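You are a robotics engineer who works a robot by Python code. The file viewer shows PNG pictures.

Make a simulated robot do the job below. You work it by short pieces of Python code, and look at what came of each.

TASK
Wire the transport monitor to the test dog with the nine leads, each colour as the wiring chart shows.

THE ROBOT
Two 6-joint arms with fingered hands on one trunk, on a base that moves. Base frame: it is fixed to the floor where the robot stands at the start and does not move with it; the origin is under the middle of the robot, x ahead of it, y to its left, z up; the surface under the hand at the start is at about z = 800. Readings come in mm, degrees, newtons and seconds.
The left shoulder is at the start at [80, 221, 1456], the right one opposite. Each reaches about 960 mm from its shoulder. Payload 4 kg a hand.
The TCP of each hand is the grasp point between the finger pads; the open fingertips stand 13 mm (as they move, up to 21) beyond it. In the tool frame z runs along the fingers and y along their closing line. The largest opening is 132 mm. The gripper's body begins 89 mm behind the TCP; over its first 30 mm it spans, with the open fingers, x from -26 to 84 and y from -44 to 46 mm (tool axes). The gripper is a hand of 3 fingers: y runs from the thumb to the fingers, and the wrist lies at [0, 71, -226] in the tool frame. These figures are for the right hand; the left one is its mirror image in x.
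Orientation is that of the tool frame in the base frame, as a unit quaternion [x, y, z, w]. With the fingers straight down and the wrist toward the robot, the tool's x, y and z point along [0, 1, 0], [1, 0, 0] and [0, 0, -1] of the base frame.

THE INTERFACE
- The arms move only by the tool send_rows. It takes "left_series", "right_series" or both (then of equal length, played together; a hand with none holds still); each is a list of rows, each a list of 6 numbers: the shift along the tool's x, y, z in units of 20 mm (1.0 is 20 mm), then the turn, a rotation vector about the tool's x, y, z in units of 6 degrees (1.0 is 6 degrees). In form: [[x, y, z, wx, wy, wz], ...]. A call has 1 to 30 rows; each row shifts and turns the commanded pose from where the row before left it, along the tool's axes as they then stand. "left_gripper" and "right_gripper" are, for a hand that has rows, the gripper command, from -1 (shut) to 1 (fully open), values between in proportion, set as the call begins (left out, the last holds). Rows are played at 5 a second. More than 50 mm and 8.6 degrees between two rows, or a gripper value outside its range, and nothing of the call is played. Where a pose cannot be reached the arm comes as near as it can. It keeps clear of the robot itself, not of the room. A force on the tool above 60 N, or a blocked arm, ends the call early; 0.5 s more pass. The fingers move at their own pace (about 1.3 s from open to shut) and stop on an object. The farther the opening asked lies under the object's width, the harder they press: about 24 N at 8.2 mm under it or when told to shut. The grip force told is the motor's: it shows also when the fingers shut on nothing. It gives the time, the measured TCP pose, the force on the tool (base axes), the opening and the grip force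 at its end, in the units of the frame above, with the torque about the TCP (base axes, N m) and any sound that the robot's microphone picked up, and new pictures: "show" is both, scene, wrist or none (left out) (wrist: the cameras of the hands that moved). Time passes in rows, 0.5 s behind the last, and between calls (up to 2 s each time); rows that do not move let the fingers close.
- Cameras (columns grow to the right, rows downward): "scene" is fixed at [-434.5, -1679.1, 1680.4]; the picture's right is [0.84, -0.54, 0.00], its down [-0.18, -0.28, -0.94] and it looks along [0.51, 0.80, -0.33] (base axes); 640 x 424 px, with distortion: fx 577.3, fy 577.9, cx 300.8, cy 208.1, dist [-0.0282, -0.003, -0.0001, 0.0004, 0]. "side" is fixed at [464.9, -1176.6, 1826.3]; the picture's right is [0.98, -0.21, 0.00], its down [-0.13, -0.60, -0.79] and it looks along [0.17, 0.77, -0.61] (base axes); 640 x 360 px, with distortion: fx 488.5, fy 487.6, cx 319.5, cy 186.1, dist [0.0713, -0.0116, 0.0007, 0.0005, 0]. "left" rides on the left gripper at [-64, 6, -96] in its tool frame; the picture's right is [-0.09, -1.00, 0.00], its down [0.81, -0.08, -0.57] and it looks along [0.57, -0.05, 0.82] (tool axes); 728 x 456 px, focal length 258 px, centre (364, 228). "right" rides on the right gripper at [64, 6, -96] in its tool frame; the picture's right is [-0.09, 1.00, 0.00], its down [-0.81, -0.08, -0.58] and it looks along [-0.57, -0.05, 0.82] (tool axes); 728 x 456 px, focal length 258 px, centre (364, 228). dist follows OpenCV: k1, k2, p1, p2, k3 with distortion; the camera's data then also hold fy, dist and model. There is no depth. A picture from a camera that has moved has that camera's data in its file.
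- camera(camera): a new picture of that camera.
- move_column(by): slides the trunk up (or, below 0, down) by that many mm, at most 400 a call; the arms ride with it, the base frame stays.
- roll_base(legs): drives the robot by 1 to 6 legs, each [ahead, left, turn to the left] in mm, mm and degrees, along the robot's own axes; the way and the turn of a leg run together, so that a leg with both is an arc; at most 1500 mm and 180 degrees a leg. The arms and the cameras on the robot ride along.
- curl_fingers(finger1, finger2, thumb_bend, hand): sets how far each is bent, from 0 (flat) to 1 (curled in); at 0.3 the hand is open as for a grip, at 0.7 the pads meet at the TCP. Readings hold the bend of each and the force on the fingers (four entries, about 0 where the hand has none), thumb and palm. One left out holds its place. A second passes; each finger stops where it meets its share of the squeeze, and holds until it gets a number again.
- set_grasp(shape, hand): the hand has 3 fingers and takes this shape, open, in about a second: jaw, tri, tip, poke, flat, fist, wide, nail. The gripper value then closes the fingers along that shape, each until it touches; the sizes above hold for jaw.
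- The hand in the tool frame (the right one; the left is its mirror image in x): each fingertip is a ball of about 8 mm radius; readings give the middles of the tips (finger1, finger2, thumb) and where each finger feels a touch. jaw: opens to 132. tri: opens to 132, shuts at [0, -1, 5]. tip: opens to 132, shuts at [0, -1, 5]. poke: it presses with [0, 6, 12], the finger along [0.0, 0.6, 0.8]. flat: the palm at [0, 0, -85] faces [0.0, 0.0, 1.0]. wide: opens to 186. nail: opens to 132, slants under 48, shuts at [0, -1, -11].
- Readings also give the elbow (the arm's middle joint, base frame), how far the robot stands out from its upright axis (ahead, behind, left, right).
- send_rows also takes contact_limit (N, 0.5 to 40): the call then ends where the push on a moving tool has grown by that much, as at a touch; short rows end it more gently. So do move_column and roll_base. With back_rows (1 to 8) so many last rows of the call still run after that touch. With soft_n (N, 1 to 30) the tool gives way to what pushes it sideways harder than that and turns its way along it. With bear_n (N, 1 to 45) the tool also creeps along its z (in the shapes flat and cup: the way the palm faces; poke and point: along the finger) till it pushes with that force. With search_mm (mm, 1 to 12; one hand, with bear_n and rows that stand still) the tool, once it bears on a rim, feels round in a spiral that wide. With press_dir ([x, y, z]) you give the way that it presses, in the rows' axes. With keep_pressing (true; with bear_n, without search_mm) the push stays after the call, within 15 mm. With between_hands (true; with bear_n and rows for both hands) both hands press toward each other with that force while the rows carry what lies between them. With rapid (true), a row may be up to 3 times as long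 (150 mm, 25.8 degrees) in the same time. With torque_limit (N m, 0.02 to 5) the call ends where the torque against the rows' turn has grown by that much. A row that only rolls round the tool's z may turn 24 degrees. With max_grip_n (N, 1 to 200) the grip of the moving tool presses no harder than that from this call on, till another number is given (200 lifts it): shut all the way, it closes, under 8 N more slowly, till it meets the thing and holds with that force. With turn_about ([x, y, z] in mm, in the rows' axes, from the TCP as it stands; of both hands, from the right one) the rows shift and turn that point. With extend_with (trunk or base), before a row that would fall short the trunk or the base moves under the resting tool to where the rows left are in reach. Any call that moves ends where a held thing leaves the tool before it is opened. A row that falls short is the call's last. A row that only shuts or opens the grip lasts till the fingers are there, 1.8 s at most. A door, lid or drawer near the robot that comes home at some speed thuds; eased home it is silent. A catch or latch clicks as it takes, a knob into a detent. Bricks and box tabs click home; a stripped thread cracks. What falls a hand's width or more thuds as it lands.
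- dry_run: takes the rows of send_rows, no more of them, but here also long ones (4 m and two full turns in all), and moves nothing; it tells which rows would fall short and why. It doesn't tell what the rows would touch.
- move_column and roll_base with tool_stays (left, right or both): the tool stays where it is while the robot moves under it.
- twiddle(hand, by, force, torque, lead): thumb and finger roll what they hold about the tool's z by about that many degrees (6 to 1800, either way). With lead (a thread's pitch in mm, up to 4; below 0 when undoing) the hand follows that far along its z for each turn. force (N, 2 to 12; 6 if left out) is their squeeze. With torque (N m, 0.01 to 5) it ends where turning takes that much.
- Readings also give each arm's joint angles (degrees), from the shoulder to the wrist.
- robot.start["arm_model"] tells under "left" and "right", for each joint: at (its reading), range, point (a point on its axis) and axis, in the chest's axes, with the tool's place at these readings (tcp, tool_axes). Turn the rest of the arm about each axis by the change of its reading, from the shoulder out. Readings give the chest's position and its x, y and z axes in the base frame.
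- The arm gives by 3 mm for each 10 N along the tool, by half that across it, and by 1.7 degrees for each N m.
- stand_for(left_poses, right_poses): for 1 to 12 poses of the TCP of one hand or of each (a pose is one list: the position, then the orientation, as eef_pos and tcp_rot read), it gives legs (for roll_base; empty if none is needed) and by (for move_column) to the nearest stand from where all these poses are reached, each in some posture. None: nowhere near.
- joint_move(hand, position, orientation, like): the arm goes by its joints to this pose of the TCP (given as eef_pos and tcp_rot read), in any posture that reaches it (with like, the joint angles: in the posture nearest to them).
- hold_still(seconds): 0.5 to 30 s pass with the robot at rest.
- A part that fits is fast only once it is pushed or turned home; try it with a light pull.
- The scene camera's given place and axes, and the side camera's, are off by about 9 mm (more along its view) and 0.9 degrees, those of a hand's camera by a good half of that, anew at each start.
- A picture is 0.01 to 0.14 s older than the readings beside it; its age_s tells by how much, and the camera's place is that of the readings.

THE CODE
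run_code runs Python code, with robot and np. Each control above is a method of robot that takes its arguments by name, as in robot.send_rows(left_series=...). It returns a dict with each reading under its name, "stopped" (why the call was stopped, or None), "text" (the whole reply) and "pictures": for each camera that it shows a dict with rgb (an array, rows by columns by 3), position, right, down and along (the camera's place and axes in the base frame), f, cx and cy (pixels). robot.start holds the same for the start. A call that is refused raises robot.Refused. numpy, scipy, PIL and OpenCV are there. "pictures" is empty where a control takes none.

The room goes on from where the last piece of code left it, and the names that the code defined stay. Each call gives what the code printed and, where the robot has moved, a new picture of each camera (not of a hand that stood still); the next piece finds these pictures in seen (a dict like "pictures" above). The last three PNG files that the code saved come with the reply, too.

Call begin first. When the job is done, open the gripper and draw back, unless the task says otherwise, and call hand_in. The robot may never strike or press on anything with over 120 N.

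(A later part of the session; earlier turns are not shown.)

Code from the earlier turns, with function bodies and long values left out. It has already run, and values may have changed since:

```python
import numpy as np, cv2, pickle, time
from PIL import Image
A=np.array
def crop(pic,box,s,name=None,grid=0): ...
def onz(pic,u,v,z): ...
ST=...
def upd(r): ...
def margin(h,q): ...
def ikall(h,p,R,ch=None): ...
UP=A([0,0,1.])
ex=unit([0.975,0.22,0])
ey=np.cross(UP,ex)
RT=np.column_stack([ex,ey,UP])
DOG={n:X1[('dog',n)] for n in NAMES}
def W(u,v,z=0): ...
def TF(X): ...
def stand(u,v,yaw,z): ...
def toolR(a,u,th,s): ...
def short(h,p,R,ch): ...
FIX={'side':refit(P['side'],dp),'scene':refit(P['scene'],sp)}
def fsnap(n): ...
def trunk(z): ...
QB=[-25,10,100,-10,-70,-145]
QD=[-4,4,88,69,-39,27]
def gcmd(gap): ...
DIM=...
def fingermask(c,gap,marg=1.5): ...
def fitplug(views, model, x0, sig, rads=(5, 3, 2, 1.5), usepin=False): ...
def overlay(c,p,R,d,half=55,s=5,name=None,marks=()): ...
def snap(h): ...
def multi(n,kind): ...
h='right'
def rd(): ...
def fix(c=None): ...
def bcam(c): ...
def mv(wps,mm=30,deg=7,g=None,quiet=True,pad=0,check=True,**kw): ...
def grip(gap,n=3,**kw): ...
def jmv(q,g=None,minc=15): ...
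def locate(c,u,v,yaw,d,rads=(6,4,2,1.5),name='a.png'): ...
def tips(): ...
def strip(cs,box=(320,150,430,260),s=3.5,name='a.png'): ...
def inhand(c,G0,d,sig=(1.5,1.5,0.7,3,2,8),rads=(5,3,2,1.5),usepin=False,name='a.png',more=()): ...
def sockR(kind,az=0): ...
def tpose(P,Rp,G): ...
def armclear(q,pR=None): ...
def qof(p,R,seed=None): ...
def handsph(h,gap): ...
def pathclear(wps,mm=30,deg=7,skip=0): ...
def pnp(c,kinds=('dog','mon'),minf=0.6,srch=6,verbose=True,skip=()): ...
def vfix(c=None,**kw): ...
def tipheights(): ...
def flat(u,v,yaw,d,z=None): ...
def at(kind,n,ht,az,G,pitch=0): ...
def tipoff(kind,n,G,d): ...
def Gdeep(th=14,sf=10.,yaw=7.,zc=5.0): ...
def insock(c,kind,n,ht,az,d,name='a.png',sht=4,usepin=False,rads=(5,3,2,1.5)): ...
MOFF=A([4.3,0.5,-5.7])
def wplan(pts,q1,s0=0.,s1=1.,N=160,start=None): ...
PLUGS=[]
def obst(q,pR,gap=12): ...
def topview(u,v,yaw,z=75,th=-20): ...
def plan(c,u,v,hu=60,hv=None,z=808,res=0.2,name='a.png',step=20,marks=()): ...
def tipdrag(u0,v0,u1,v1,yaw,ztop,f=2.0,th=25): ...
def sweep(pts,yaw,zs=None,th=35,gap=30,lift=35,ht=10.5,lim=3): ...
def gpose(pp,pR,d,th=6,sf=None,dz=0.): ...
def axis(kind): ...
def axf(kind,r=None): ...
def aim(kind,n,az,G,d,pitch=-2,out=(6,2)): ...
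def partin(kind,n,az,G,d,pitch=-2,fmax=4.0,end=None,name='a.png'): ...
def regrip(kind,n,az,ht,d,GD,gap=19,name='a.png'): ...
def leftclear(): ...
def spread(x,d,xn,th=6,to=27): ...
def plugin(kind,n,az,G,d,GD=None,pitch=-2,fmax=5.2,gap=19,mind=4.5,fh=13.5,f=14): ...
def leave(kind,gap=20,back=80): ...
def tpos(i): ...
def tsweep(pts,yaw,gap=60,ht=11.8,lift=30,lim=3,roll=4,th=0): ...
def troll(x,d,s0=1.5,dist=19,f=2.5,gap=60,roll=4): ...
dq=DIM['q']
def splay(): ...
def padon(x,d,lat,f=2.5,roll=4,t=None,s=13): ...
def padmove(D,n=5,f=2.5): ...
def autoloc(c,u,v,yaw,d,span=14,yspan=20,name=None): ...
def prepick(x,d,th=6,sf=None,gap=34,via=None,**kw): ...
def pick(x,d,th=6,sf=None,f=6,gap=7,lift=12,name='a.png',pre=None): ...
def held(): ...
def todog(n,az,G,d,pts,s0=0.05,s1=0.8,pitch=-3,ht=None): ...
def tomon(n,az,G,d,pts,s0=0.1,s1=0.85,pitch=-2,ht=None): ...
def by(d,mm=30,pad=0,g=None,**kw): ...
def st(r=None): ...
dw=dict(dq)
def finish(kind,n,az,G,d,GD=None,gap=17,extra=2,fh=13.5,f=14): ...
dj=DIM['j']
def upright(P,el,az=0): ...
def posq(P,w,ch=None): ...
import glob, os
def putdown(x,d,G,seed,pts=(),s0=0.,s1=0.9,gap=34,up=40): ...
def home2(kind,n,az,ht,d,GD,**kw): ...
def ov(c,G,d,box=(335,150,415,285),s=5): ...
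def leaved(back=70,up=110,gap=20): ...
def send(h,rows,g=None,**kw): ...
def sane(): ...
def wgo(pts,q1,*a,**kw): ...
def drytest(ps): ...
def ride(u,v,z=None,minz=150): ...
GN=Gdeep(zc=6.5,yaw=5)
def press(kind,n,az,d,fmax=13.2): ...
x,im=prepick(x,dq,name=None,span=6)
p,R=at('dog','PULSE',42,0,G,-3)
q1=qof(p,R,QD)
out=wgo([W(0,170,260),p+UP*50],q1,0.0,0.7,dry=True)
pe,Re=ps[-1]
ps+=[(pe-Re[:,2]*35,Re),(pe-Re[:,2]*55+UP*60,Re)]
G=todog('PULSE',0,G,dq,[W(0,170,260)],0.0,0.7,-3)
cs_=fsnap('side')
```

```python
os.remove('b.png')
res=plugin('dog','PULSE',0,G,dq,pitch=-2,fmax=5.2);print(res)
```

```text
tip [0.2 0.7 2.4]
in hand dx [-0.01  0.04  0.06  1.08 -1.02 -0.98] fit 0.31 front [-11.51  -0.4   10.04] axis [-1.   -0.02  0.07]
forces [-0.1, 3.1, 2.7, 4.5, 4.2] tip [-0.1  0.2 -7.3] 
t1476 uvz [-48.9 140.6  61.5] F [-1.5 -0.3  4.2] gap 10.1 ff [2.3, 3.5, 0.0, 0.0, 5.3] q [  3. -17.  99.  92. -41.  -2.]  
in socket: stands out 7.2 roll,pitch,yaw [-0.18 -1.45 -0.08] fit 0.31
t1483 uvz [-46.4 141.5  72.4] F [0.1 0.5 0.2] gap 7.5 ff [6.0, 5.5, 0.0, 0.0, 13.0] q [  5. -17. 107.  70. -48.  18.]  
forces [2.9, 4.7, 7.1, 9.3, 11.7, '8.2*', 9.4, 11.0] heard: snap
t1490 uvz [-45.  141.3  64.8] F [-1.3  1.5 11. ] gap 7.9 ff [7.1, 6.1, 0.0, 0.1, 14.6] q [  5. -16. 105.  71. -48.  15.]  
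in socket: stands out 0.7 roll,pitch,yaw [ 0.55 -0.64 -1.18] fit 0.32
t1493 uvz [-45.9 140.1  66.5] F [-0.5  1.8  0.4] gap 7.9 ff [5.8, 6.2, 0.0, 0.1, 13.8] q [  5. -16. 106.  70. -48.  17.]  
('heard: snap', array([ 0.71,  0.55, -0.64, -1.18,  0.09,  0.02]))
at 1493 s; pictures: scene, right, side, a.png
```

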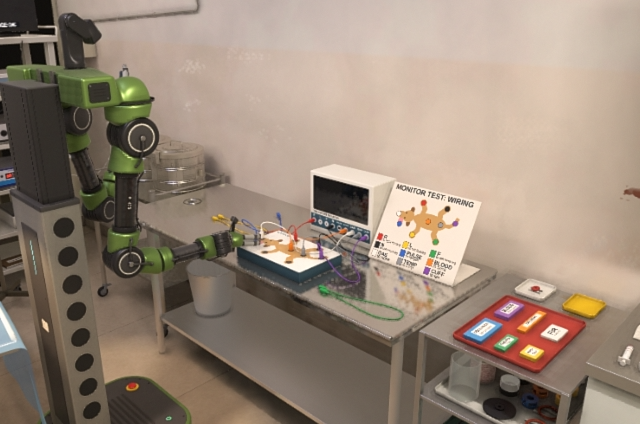

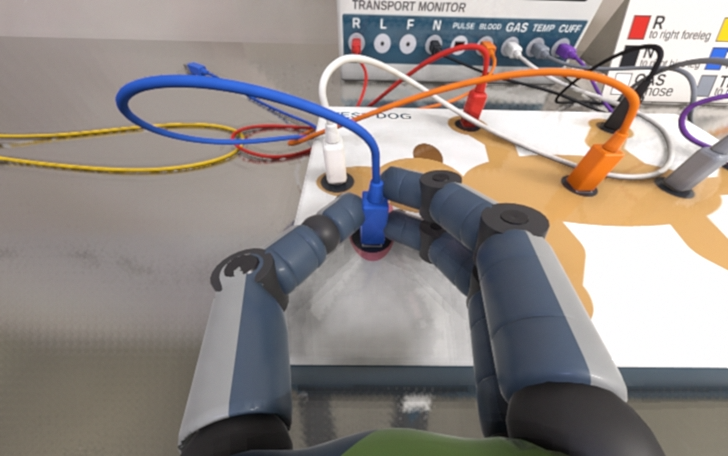

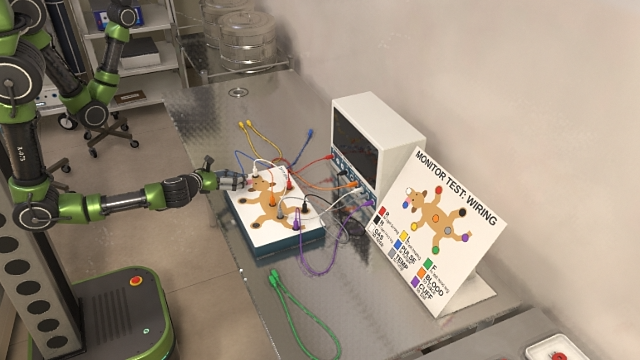

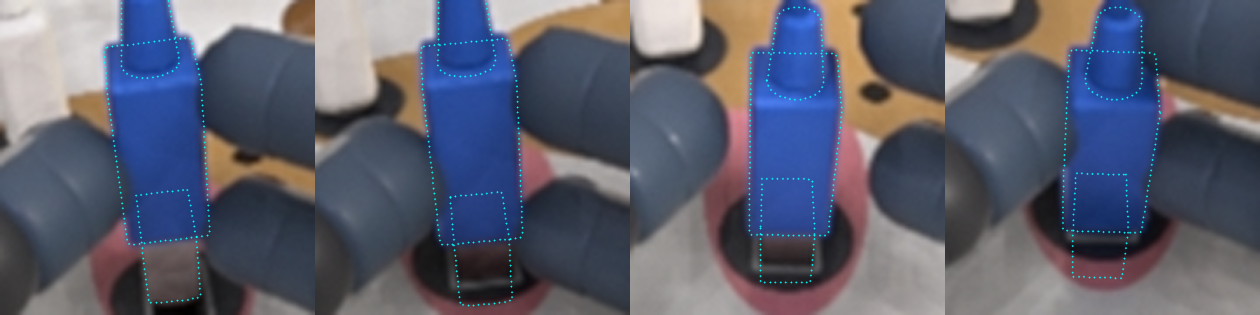

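```python
grip(20,5,max_grip_n=200);c=vfix();ims=[]
for n,dd,az_ in(('PULSE',dq,0),('GAS',DIM['g'],0),('BLOOD',dq,0),('R',DIM['s'],0)):
    xs,im=insock(c,'dog',n,0.7,az_,dd,name=None,sht=2,rads=(3,2,1.5));ims.append(cv2.resize(im,(330,330),interpolation=cv2.INTER_AREA))
Image.fromarray(np.hstack(ims)).save('a.png')
p,R=ST.B;wp=[(p-R[:,2]*52,R)];t=drytest(wp);print(t[:60]);assert 'every row' in t
mv(wp,mm=15,pad=1);sane();st();PLUGS.append('PULSE')
r=upd(robot.move_column(by=150,contact_limit=3));print(r['stopped']);ST.B=rd();ST.off=np.zeros(3);st()
```

```text
pnp ['dR', 'dN', 'dPULSE', 'dBLOOD', 'dGAS', 'dTEMP', 'mR', 'mL', 'mF', 'mN', 'mPULSE', 'mBLOOD', 'mGAS', 'mTEMP'] shift [-0.1  0.1 -0.1] [ 0.12 -0.01 -0.05] maxres 0.39
in socket: stands out 0.7 roll,pitch,yaw [-0.23 -0.83 -0.66] fit 0.26
in socket: stands out 2.1 roll,pitch,yaw [-4.63 -0.12  0.59] fit 0.38
in socket: stands out 0.4 roll,pitch,yaw [-4.86 -0.4  -0.71] fit 0.28
in socket: stands out 1.1 roll,pitch,yaw [-0.81 -0.09 -0.53] fit 0.25
every row is in reach
right fingertips at the last pose, as 
t1496 uvz [-96.2 141.9  78.8] F [0.5 0.4 0.3] gap 20.7 ff [0.1, 0.0, 0.0, 0.1, 0.0] q [  6. -24. 114.  71. -49.  16.]  
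None
t1506 uvz [-97.2 140.6 229.3] F [ 0.9 -0.  -0.4] gap 20.7 ff [0.1, 0.1, 0.0, 0.0, 0.0] q [  6. -24. 114.  71. -49.  16.]
at 1506 s; pictures: scene, right, left, side, a.png
```

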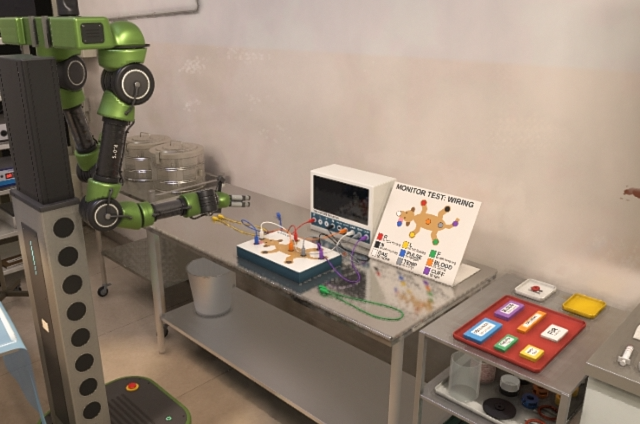

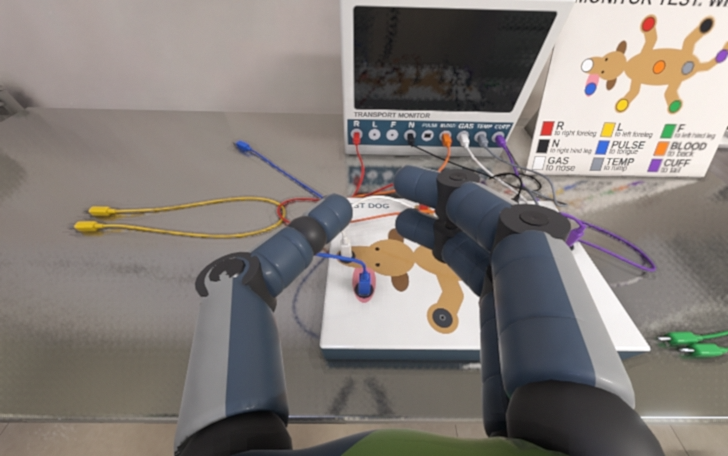

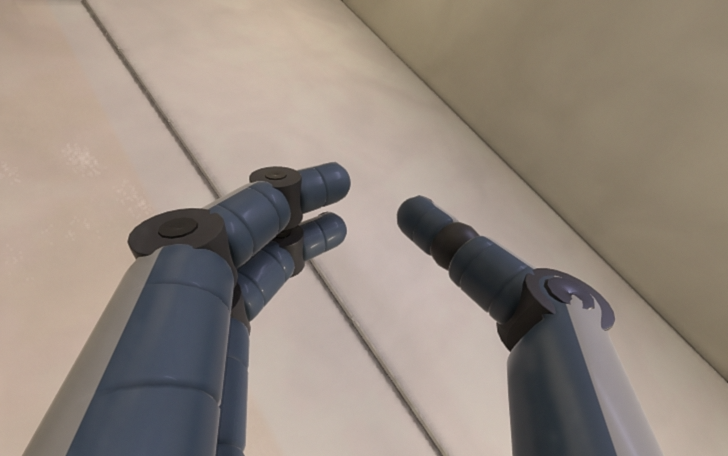

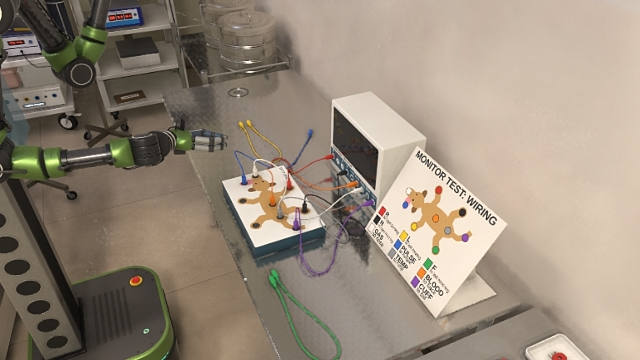

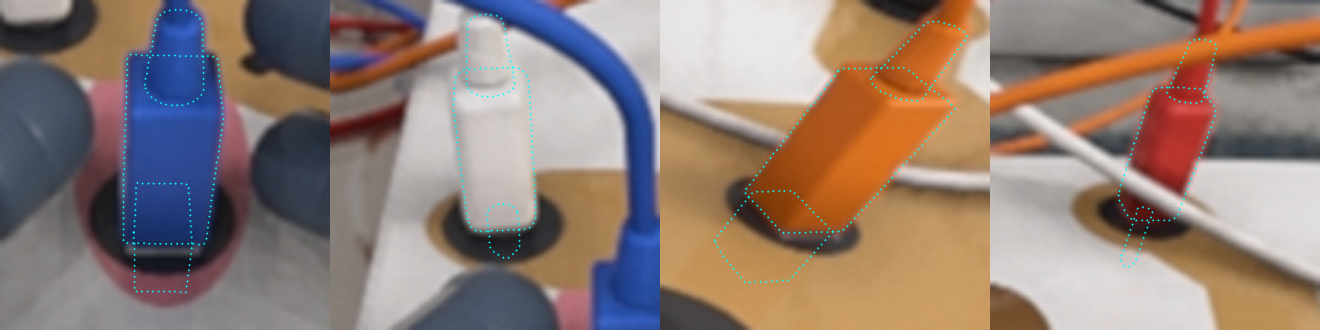

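```python
c=fix();a=TF(onz(c,237,144,804));b=TF(onz(c,251,151,804));print(a,b,TF(onz(FIX['side'],312,129,804)))
yw=np.degrees(np.arctan2(-(a-b)[0],(a-b)[1]));print(yw)
q1,e,R=posq(W(20,230,380),(-20,-80,-125));print(q1.round(0))
out=wgo([ST.B[0]+UP*50+ex*60],q1,0.15,1.0,dry=True);t=drytest([(a_,b_) for a_,b_,_ in out[3::6]]);print(t[:80]);assert 'every row' in t
wgo([ST.B[0]+UP*50+ex*60],q1,0.15,1.0,g=gcmd(34),gap=34);st()
pp,pR=flat(a[0],a[1],yw,dq);gp,gR=gpose(pp,pR,dq)
for vb in(350,420,500):
    for z in(1290,1340):print(vb,z,short(h,gp-MOFF-UP*4,gR,stand(-432,vb,0,z))[:40])
os.remove('a.png')
```

```text
[316.87 411.86   4.  ] [291.69 375.03   4.  ] [326.57 416.86   4.  ]
-34.35930007897448
[ -15.   17.  118.  -20.  -80. -125.]
wgo clearance (180.7, 'dog', 'hand10') (87.9, 'plugPULSE', 'hand10') min|j5| 49 elbow z 1118
every row is in reach
right fingertips at the last pose, as now bent (base frame
wgo clearance (181.9, 'dog', 'hand10') (90.8, 'plugPULSE', 'hand10') min|j5| 49 elbow z 1118
t1516 uvz [ 21.2 229.2 380.9] F [-0.1  0.3  0.4] gap 33.8 ff [0.0, 0.0, 0.1, 0.0, 0.0] q [ -15.   16.  118.  -20.  -80. -126.]  
350 1290 [-26, 51, 38, -32, -67, -111]c147 [-26, 
350 1340 [-26, 60, 12, -38, -53, -99]c147 [-26, 6
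420 1290 [-20, 43, 52, -29, -70, -120]c147 [-20, 
420 1340 [-20, 44, 42, -31, -62, -115]c147 [-20, 
500 1290 [-13, 38, 61, -25, -70, -128]c138 [-13, 
500 1340 [-13, 39, 53, -26, -63, -124]c147 [-13,
at 1516 s; pictures: scene, right, side
```

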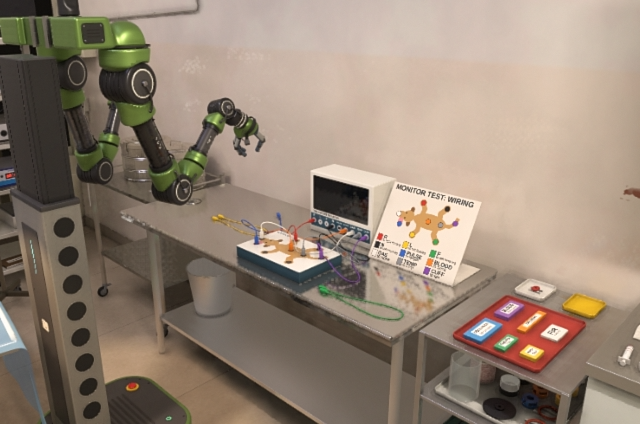

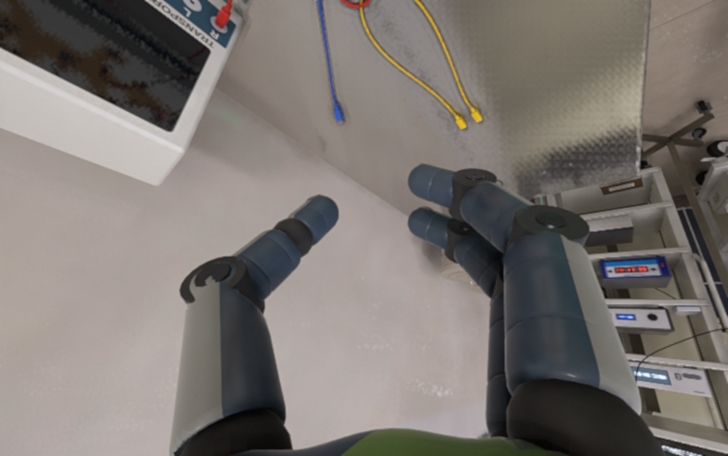

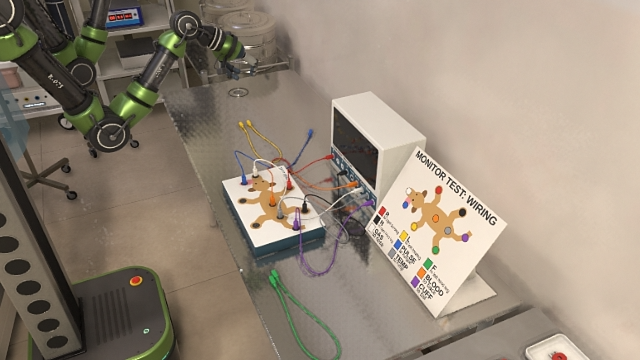

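```python
ride(-432,450,1320);st()
x=(320,412,-36);pp,pR=flat(*x,dq);gp,gR=gpose(pp,pR,dq)
q1=qof(gp+UP*45,gR,[-20,43,52,-29,-70,-120]);print(q1.round(0));wgo([],q1,gap=34)
c=fix();x,im=autoloc(c,*x,dq,name=None)
x,im=prepick(x,dq,name=None,span=6);Image.fromarray(np.hstack([im,crop(fix(),(304,120,424,240),4)])).save('a.png');st()
```

```text
base [-432.68  448.13   -0.92]  
t1521 uvz [201.5 359.  205.7] F [ 0.6 -0.7 -0.1] gap 33.8 ff [0.1, 0.1, 0.0, 0.0, 0.1] q [ -15.   16.  118.  -20.  -80. -125.]  
[ -18.   43.   55.  -28.  -72. -122.]
wgo clearance (56.4, 'table', 'hand0') (112.5, 'plugGAS', 'elbow43') min|j5| 72 elbow z 973
match [  0.85 319.   409.   -32.  ]
plug [318.48 407.66 -32.79] fit 0.29
match [  0.83 318.48 410.66 -31.79]
plug [317.85 408.82 -32.75] fit 0.26
t1524 uvz [309.9 398.1  36.3] F [ 0.2  0.  -0.3] gap 33.8 ff [0.0, 0.0, 0.0, 0.0, 0.0] q [ -18.   42.   54.  -27.  -68. -124.]
at 1524 s; pictures: scene, right, left, side, a.png
```

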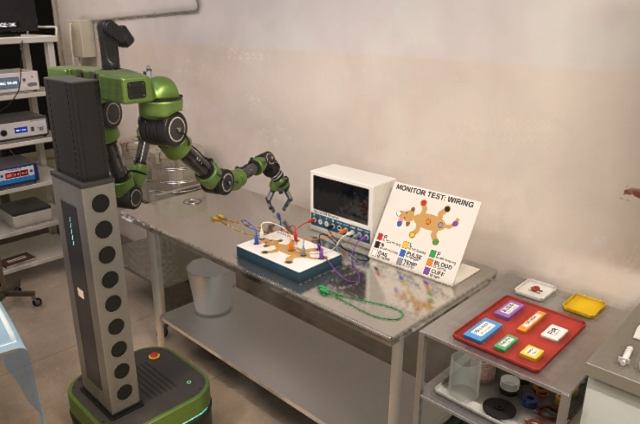

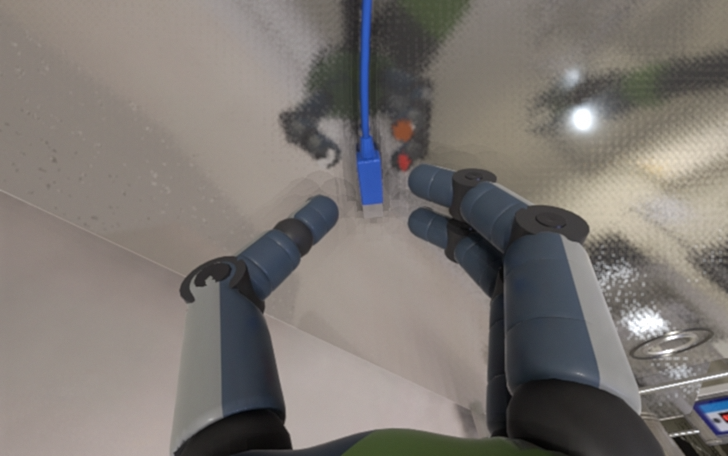

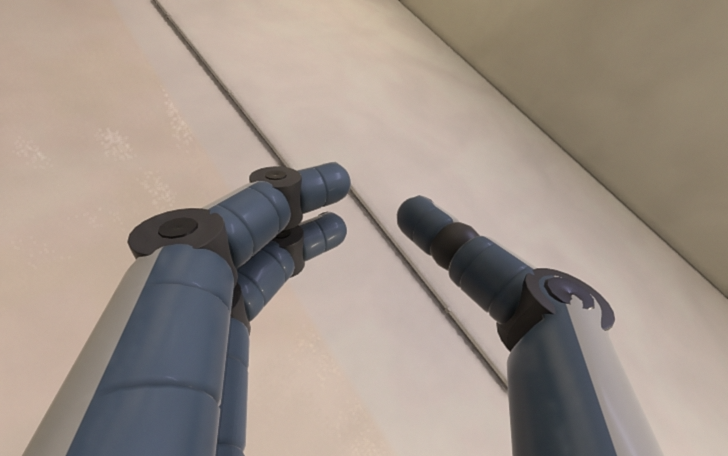

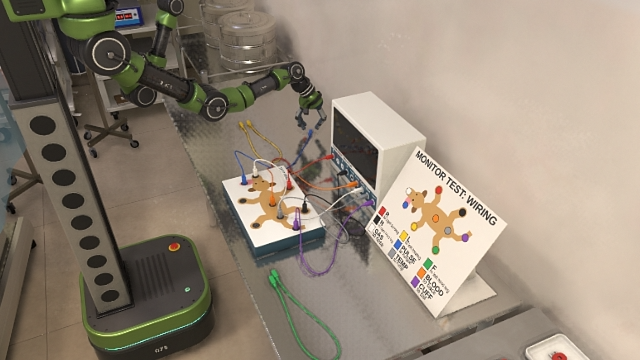

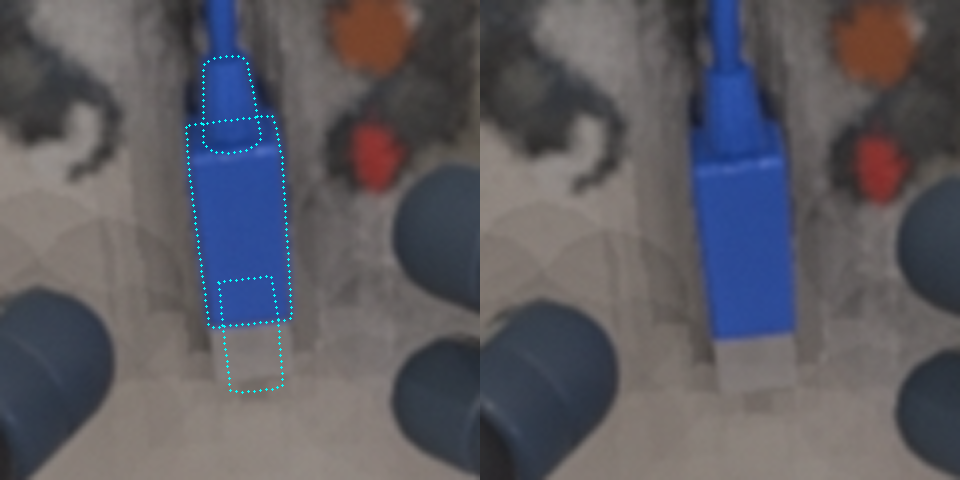

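```python
G=pick(x,dw,pre=im,name='b.png')
q1,e,R=posq(W(170,350,280),(-28,-92,-105));print(q1.round(0),margin(h,q1),(R@G[1][:,0])@RT)
wgo([W(285,390,90)],q1,0.15,1.0,mm=15,deg=4);held();st()
cs_=fsnap('side');crop(cs_,(180,40,400,240),3.5,name='a.png')
```

```text
t1529 uvz [311.  398.2  13.9] F [-0.4  0.2  1.7] gap 17.5 ff [0.0, 0.0, 0.1, 0.0, 1.5] q [ -18.   42.   50.  -27.  -65. -122.] STOP:touch 
touch -0.6 over plan
[0.1, 0.0, 0.1, 0.0, 2.9, 0.0] [None, None, [5.3, -19.4, 14.9]]
in hand dx [-0.07 -1.2   0.08  0.07 -0.03 -0.02] fit 0.27 front [-12.33  -1.37  10.81] axis [-0.99 -0.    0.1 ]
t1533 uvz [308.3 398.1  25.3] F [-0.4  0.3 -0.3] gap 9.3 ff [3.3, 3.0, 0.0, 0.1, 6.2] q [ -18.   42.   52.  -27.  -67. -123.]  
   tips [[11.8, 12.4, 4.6], [-12.2, 13.9, 4.9], [-0.6, -13.2, 3.9]] touch [[10.7, 6.9, 4.7], [-12.9, 7.1, 5.0], [-0.2, -6.3, 3.8]] gf 6.0
in hand dx [ 0.73  0.33  0.36 -1.29 -0.45  0.91] fit 0.33 front [-13.1    0.64  10.41] axis [-0.99  0.02  0.1 ]
[ -17.   16.  131.  -28.  -92. -105.] 15.516053900743259 [0.61 0.43 0.66]
wgo clearance (32.0, 'table', 'hand0') (112.9, 'plugGAS', 'elbow43') min|j5| 67 elbow z 971
t1538 uvz [169.1 351.3 280.5] F [-0.2  0.1 -0.1] gap 7.9 ff [3.3, 3.2, 0.0, 0.0, 6.4] q [ -16.   15.  132.  -28.  -92. -105.]
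at 1538 s; pictures: scene, right, side, b.png, a.png
```

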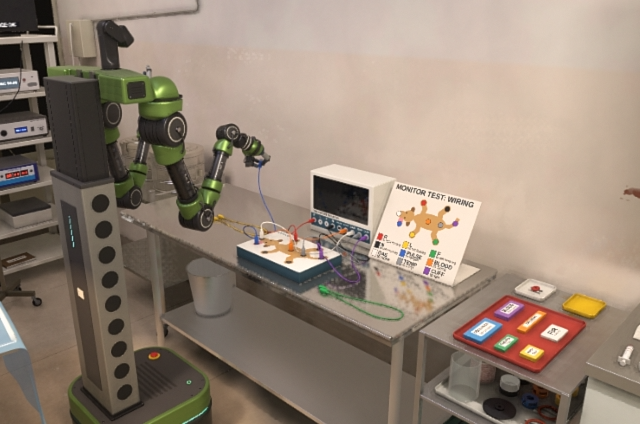

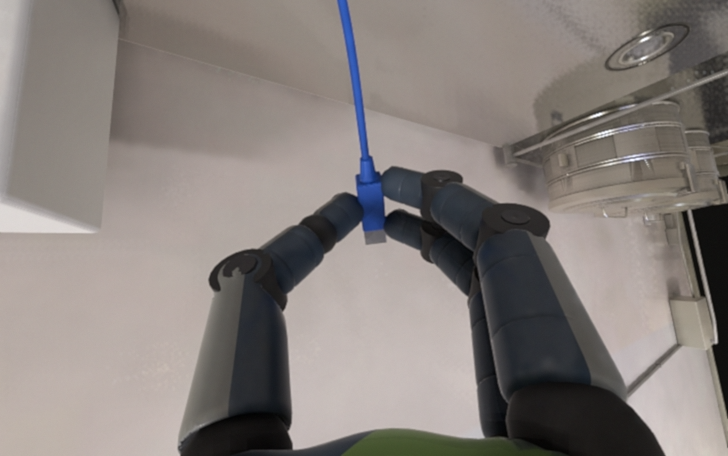

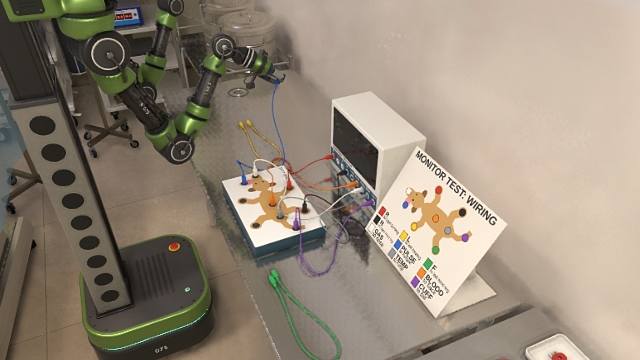

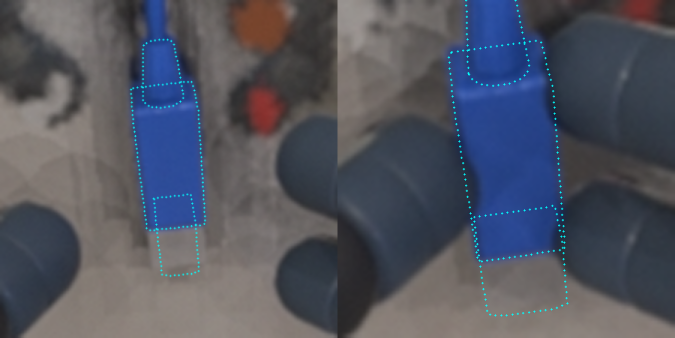

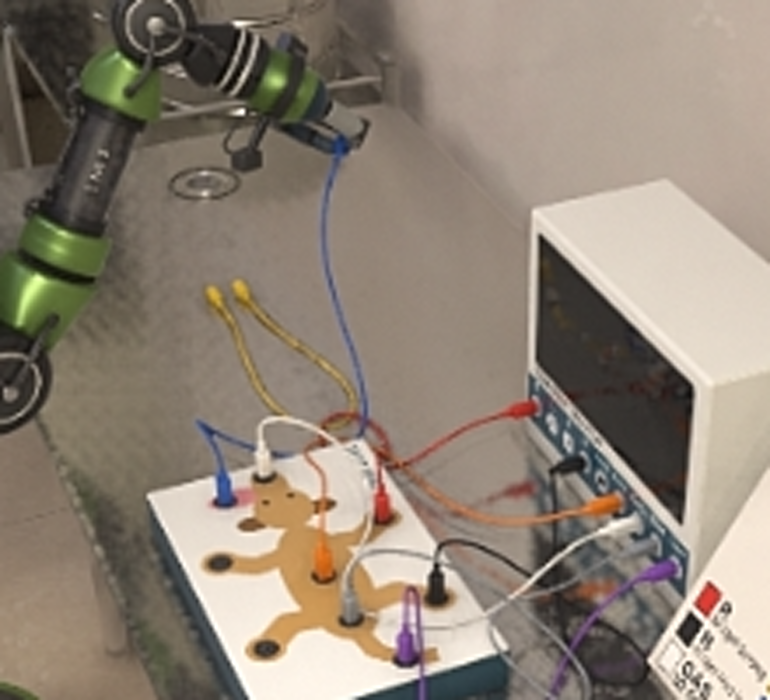

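```python
ride(-435,150,1400);held();st()
cs0=fsnap('side')
q1,e,R=posq(W(190,60,200),(-38,-103,-85));print(q1.round(0),margin(h,q1),(R@G[1][:,0])@RT)
wgo([],q1,mm=15,deg=4);held()
trunk(1350);ST.B=rd();ST.off=np.zeros(3)
G=tomon('PULSE',0,G,dw,[],0.0,0.7,pitch=-2)
cs_=fsnap('side');Image.fromarray(np.hstack([crop(cs0,(210,80,400,260),3),crop(cs_,(210,80,400,260),3)])).save('b.png');tips()
```

```text
base [-433.28  149.23   -0.62]  
t1542 uvz [169.5  54.3 360.6] F [-0.2 -0.1 -0.4] gap 8.6 ff [3.6, 2.6, 0.0, 0.1, 6.0] q [ -16.   16.  132.  -28.  -92. -105.]  
[ -20.   19.  105.  -38. -103.  -85.] 12.0 [0.93 0.14 0.35]
wgo clearance (83.9, 'mon', 'hand10') (99.3, 'plugR', 'hand0') min|j5| 92 elbow z 1048
at depth [-14.  39.  59. -38. -99. -78.] {'tips': (1, 'mon'), 'fing': (1, 'mon'), 'body': (7, 'mon'), 'wrist': (8, 'mon'), 'fore': (10, 'mon'), 'elbow': (152, 'dog'), 'upper': (174, 'dog')} (56.9, 'plugBLOOD', 'elbow43')
wgo clearance (47.6, 'mon', 'hand10') (36.4, 'plugBLOOD', 'elbow43') min|j5| 103 elbow z 1007
t1549 uvz [219.6  14.6  53.9] F [ 0.1  0.5 -0.6] gap 8.0 ff [3.0, 2.8, 0.0, 0.1, 5.9] q [ -15.   30.   74.  -38. -104.  -81.]  
pnp ['mR', 'mN', 'mPULSE', 'mBLOOD', 'mCUFF'] shift [ 0.7  0.3 -0. ] [0.1  0.01 0.03] maxres 0.13
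in hand dx [ 0.17 -0.48  0.09  2.35 -0.55 -0.13] fit 0.23 front [-13.31   0.13  10.14] axis [-1.    0.01  0.09]
   tips [[12.3, 11.8, 5.8], [-12.6, 12.0, 5.5], [-0.6, -13.2, 3.9]] touch [[11.2, 6.0, 5.4], [-12.6, 5.7, 4.5], [-0.4, -6.2, 4.0]] gf 5.9
at 1549 s; pictures: scene, right, left, side, a.png, b.png
```

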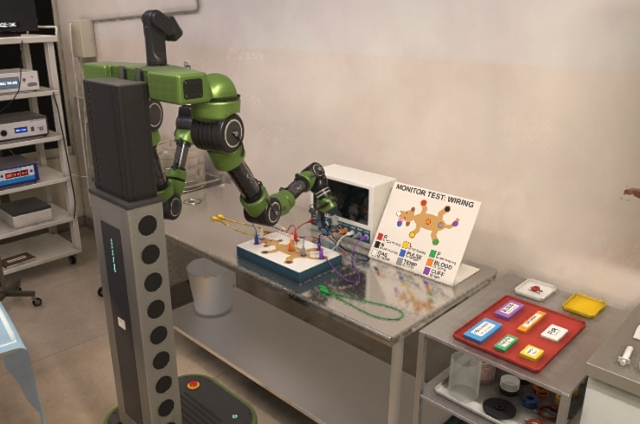

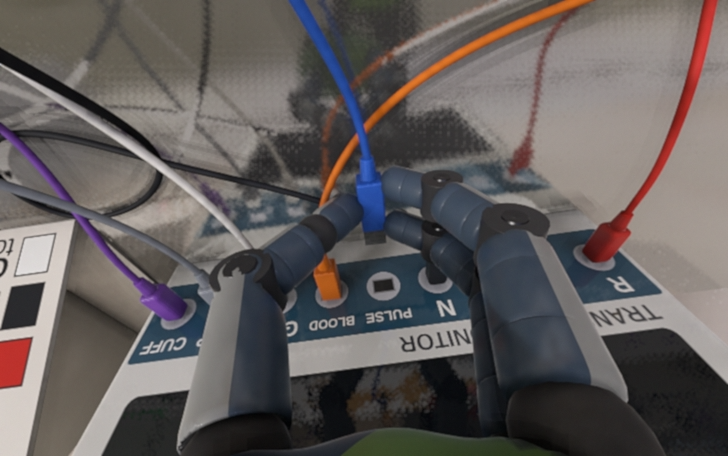

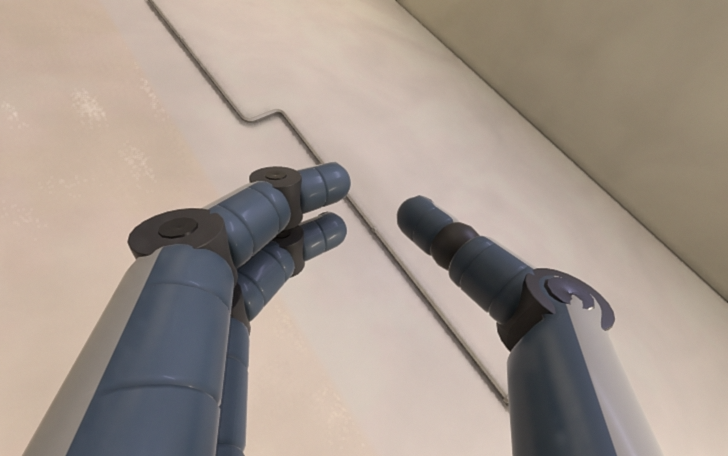

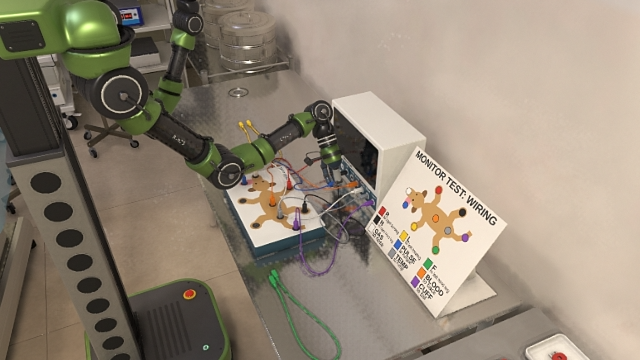

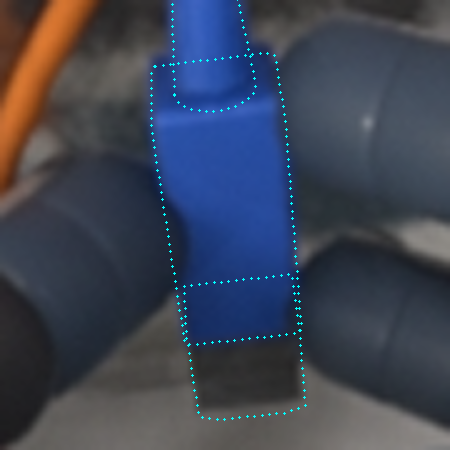

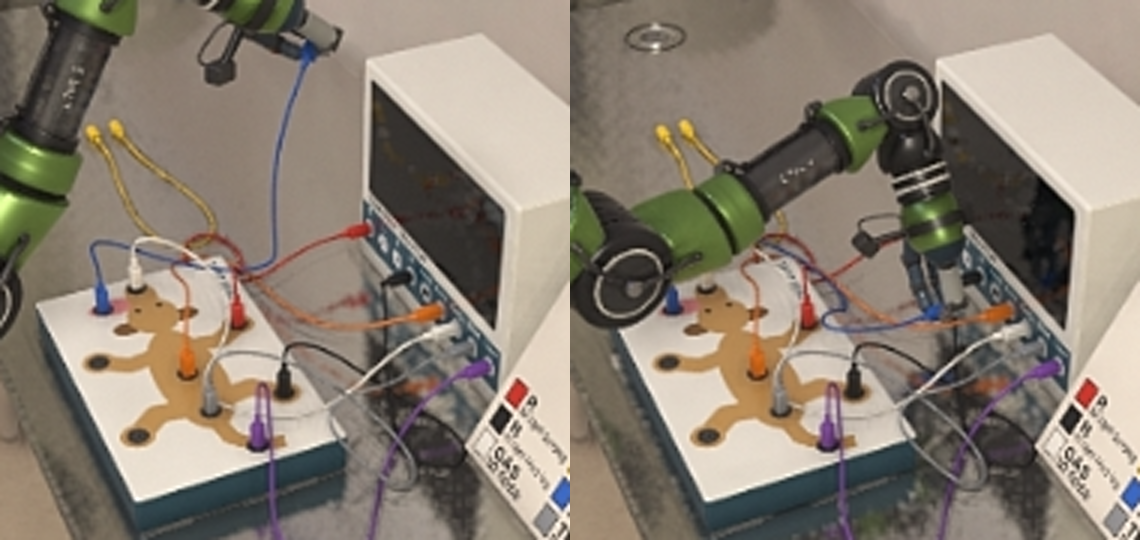

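```python
os.remove('b.png')
res=plugin('mon','PULSE',0,G,dw,GD=GN,pitch=-2,fmax=5.2,gap=16);print(res)
```

```text
tip [-1.8 -0.1 -0.4]
in hand dx [-1.38 -0.08  0.07 -0.54 -1.12  0.93] fit 0.26 front [-11.96   0.33   9.6 ] axis [-1.    0.03  0.07]
forces [0.1, 0.3, 3.6, 5.1, 5.2, 7.2] tip [7.3 0.3 0.7] 
t1557 uvz [271.   14.1  55.9] F [-7.2 -0.5  2.2] gap 7.7 ff [3.1, 3.4, 0.1, 0.0, 6.5] q [-15.  40.  56. -40. -98. -78.]  
in socket: stands out 7.0 roll,pitch,yaw [-1.03 -0.85  1.78] fit 0.24
t1564 uvz [259.8  14.3  54.5] F [-0.6 -0.6  0.5] gap 4.3 ff [6.8, 7.1, 0.0, 0.0, 14.8] q [-16.  32.  69. -43. -94. -80.]  
forces [5.0, 7.8, 10.3, 9.8, '8.6*', 11.6] heard: snap
t1570 uvz [267.9  14.7  55.5] F [-11.6  -0.3   2.2] gap 4.6 ff [8.1, 8.1, 0.0, 0.1, 16.3] q [-16.  33.  66. -43. -93. -80.]  
in socket: stands out 0.8 roll,pitch,yaw [-1.11 -0.41 -0.42] fit 0.23
t1572 uvz [264.3  15.3  54.6] F [-0.2 -1.7  0.1] gap 4.5 ff [7.4, 6.9, 0.0, 0.1, 16.2] q [-16.  33.  67. -43. -94. -80.]  
('heard: snap', array([ 0.83, -1.11, -0.41, -0.42,  0.1 ,  0.01]))
at 1572 s; pictures: scene, right, side, a.png
```

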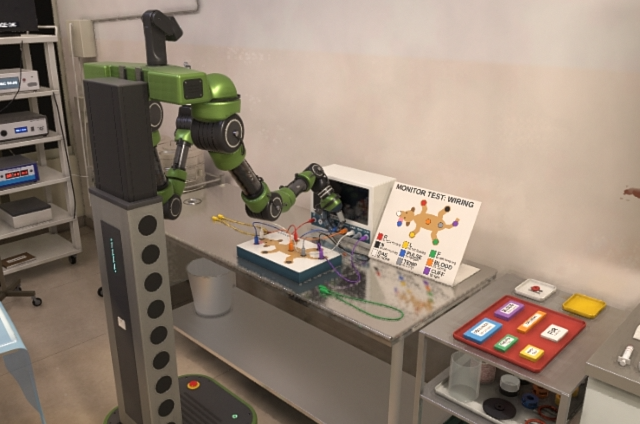

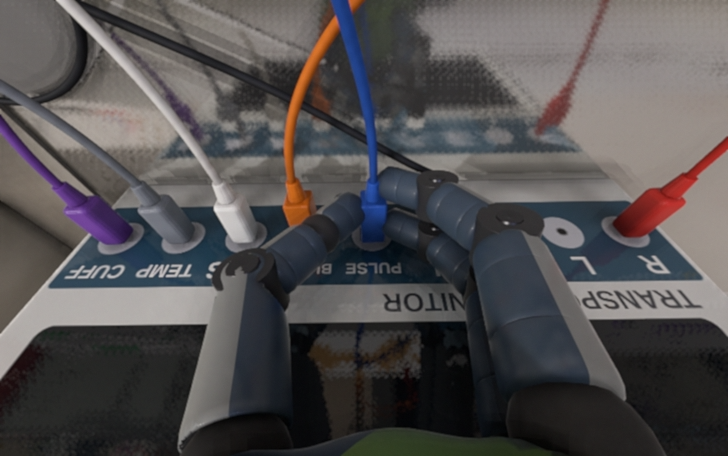

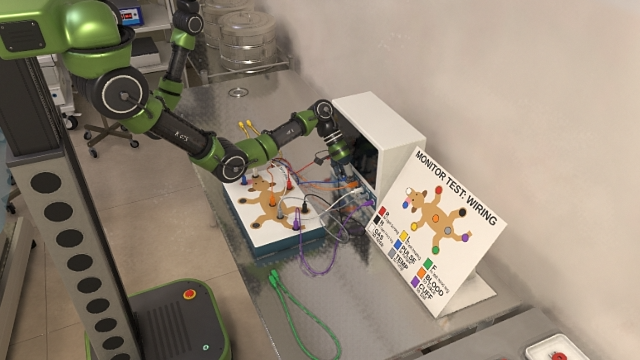

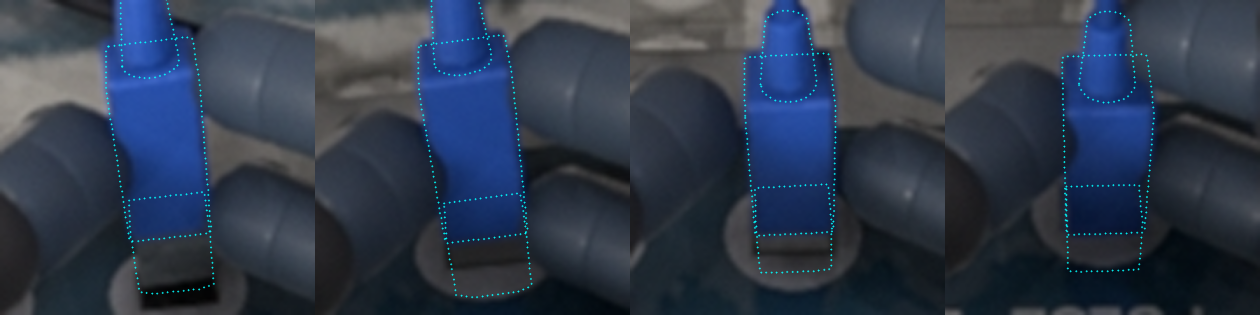

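```python
grip(16,5,max_grip_n=200);c=vfix();ims=[]
for n,dd in(('CUFF',dj),('TEMP',dj),('GAS',DIM['g']),('PULSE',dw),('R',DIM['s'])):
    xs,im=insock(c,'mon',n,0.7,0,dd,name=None,sht=2,rads=(3,2,1.5));ims.append(cv2.resize(im,(280,280),interpolation=cv2.INTER_AREA))
Image.fromarray(np.hstack(ims)).save('a.png')
leave('mon',gap=16);sane();st()
for az in(-30,-45,-60,-75):
    p,R=at('dog','GAS',0,az,Gdeep());P_=PLUGS[:];PLUGS.remove('GAS')
    for ub,vb in((-560,480),(-480,560),(-520,640),(-600,600)):
        ch=stand(ub,vb,0,1340);qs=ikall(h,p-MOFF,R,ch)
        print(az,ub,vb,[(q.round(0).astype(int).tolist(),obst(q,(p,R),19)) for q in qs if q[4]<0])
    PLUGS[:]=P_
```

```text
pnp ['mR', 'mTEMP', 'mCUFF'] shift [ 0.1  0.8 -0.1] [0.06 0.01 0.1 ] maxres 0.19
in socket: stands out 0.9 roll,pitch,yaw [ 1.25 -1.    1.88] fit 0.26
in socket: stands out 1.6 roll,pitch,yaw [-4.18  0.06 -0.81] fit 0.48
in socket: stands out 0.5 roll,pitch,yaw [ 0.72 -0.87 -0.23] fit 0.30
in socket: stands out 1.1 roll,pitch,yaw [-1.02 -0.09  0.03] fit 0.22
in socket: stands out 0.8 roll,pitch,yaw [-6.56 -0.55 -1.38] fit 0.27
t1576 uvz [220.4  15.5 131.2] F [ 0.  -0.4 -0.8] gap 16.3 ff [0.1, 0.0, 0.1, 0.0, 0.0] q [ -17.   28.   88.  -45. -106.  -90.]  
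-30 -560 480 [([11, -19, 108, 55, -27, 36], (-11.5, 'plugPULSE', 'hand14'))]
-30 -480 560 [([37, -25, 113, 72, -49, 14], (-11.5, 'plugPULSE', 'hand14'))]
-30 -520 640 [([45, -13, 104, 71, -58, 15], (-11.5, 'plugPULSE', 'hand14'))]
-30 -600 600 [([30, -7, 98, 66, -44, 22], (-11.5, 'plugPULSE', 'hand14'))]
-45 -560 480 [([-2, -16, 107, -18, -16, 113], (-25.6, 'plugTEMP', 'wrist37'))]
-45 -480 560 [([20, -27, 114, 52, -21, 39], (-1.4, 'plugPULSE', 'hand13'))]
-45 -520 640 [([33, -16, 106, 60, -33, 30], (-1.4, 'plugPULSE', 'hand13'))]
-45 -600 600 [([20, -7, 99, 43, -23, 49], (-1.4, 'plugPULSE', 'hand13'))]
-60 -560 480 [([-11, -10, 101, -59, -33, 157], (-13.9, 'plugTEMP', 'wrist37'))]
-60 -480 560 [([6, -23, 112, -42, -19, 138], (6.2, 'plugPULSE', 'hand3'))]
-60 -520 640 [([21, -14, 105, 8, -16, 86], (6.2, 'plugPULSE', 'hand3'))]
-60 -600 600 [([10, -4, 95, -27, -19, 121], (-22.5, 'plugCUFF', 'fore38'))]
-75 -560 480 [([-15, -2, 93, -69, -51, 169], (-35.7, 'plugBLOOD', 'fore38'))]
-75 -480 560 [([-3, -16, 106, -65, -40, 164], (-1.7, 'plugTEMP', 'wrist37'))]
-75 -520 640 [([11, -9, 100, -52, -28, 149], (4.9, 'plugCUFF', 'wrist37'))]
-75 -600 600 [([3, 2, 88, -61, -34, 158], (-22.6, 'plugCUFF', 'fore38'))]
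at 1576 s; pictures: scene, right, side, a.png
```

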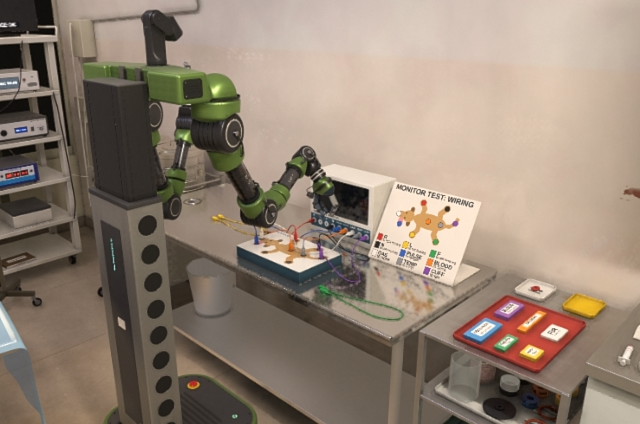

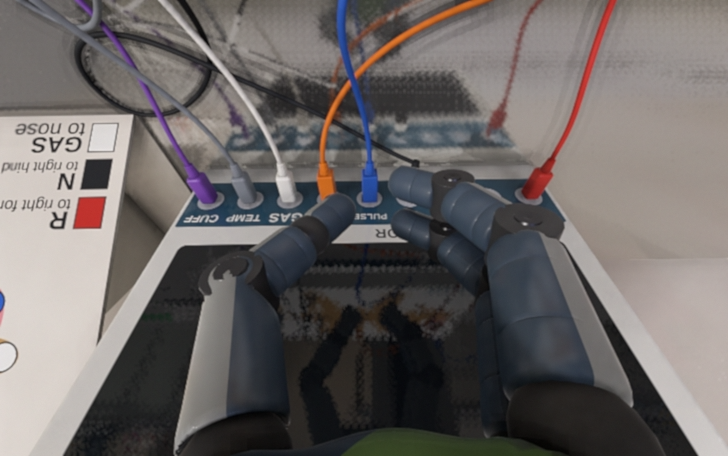

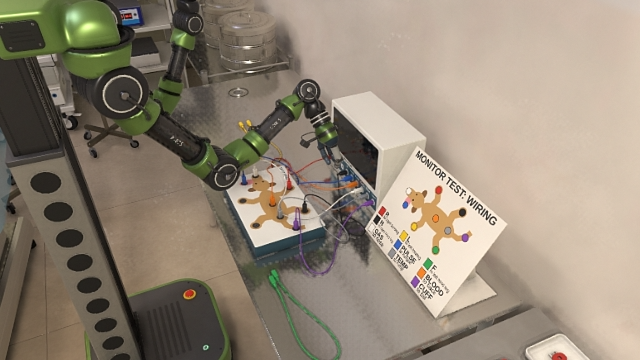

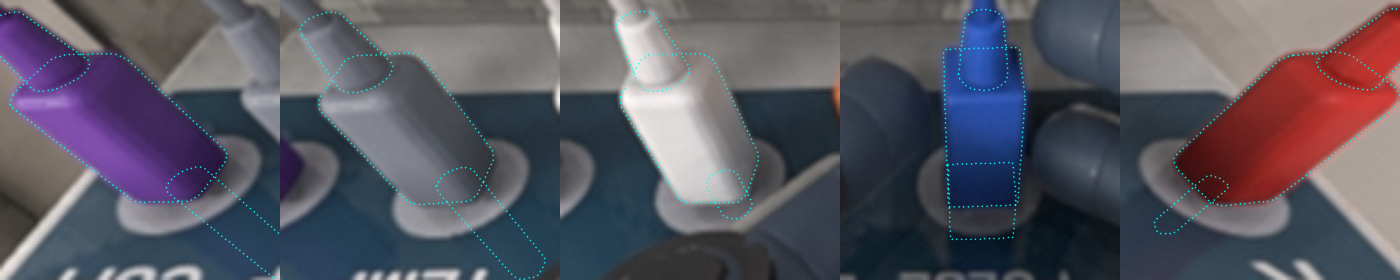

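```python
q1,e,R=posq(W(130,60,300),(-20,-85,-135));print(q1.round(0));wgo([ST.B[0]+UP*90-ex*25],q1,0.1,1,g=gcmd(22),gap=22)
ride(-510,150,1420);st();tips()
Rp=toolR(ey,UP,0,-1);tf=A([0,19.0,5.0])
Ptop=DOG['GAS']+UP*(26.7-2.2+6.1)          # ball centres when they touch the shoulders
P0=Ptop-Rp@tf;print(TF(P0))
q1=qof(P0+UP*70,Rp,QB);print(q1.round(0),qof(P0,Rp,q1).round(0))
PLUGS.remove('GAS');print(obst(qof(P0,Rp,q1),(P0,Rp),22));PLUGS.append('GAS')
wgo([P0+UP*130],q1,gap=22);c=vfix();st()
xs,im=insock(c,'dog','GAS',1,0,DIM['g'],name=None,sht=2,rads=(3,2,1.5));Image.fromarray(im).save('a.png')
```

```text
[ -18.   12.  137.  -20.  -85. -135.]
wgo clearance (54.6, 'mon', 'hand10') (58.8, 'plugBLOOD', 'elbow43') min|j5| 85 elbow z 992
base [-507.93  154.59   -0.52]  
t1583 uvz [ 57.3  61.1 368.5] F [-0.8 -0.5  0.4] gap 21.8 ff [0.0, 0.1, 0.0, 0.0, 0.0] q [ -17.   12.  136.  -19.  -84. -135.]  
   tips [[11.6, 18.7, 4.7], [-12.6, 19.1, 4.7], [0.3, -20.1, 3.7]] touch None gf 0.1
[ 24.31 162.91  78.46]
[ -32.   13.  103.  -20.  -81. -152.] [ -32.   10.   94.  -21.  -70. -148.]
(6.2, 'plugPULSE', 'hand6')
wgo clearance (114.2, 'dog', 'hand0') (1.3, 'plugGAS', 'hand10') min|j5| 81 elbow z 1058
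Traceback (most recent call last):
  File "code176", line 8, in <module>
    wgo([P0+UP*130],q1,gap=22);c=vfix();st()
    ~~~^^^^^^^^^^^^^^^^^^^^^^^
RuntimeError: too near
at 1583 s; pictures: scene, right, left, side
```

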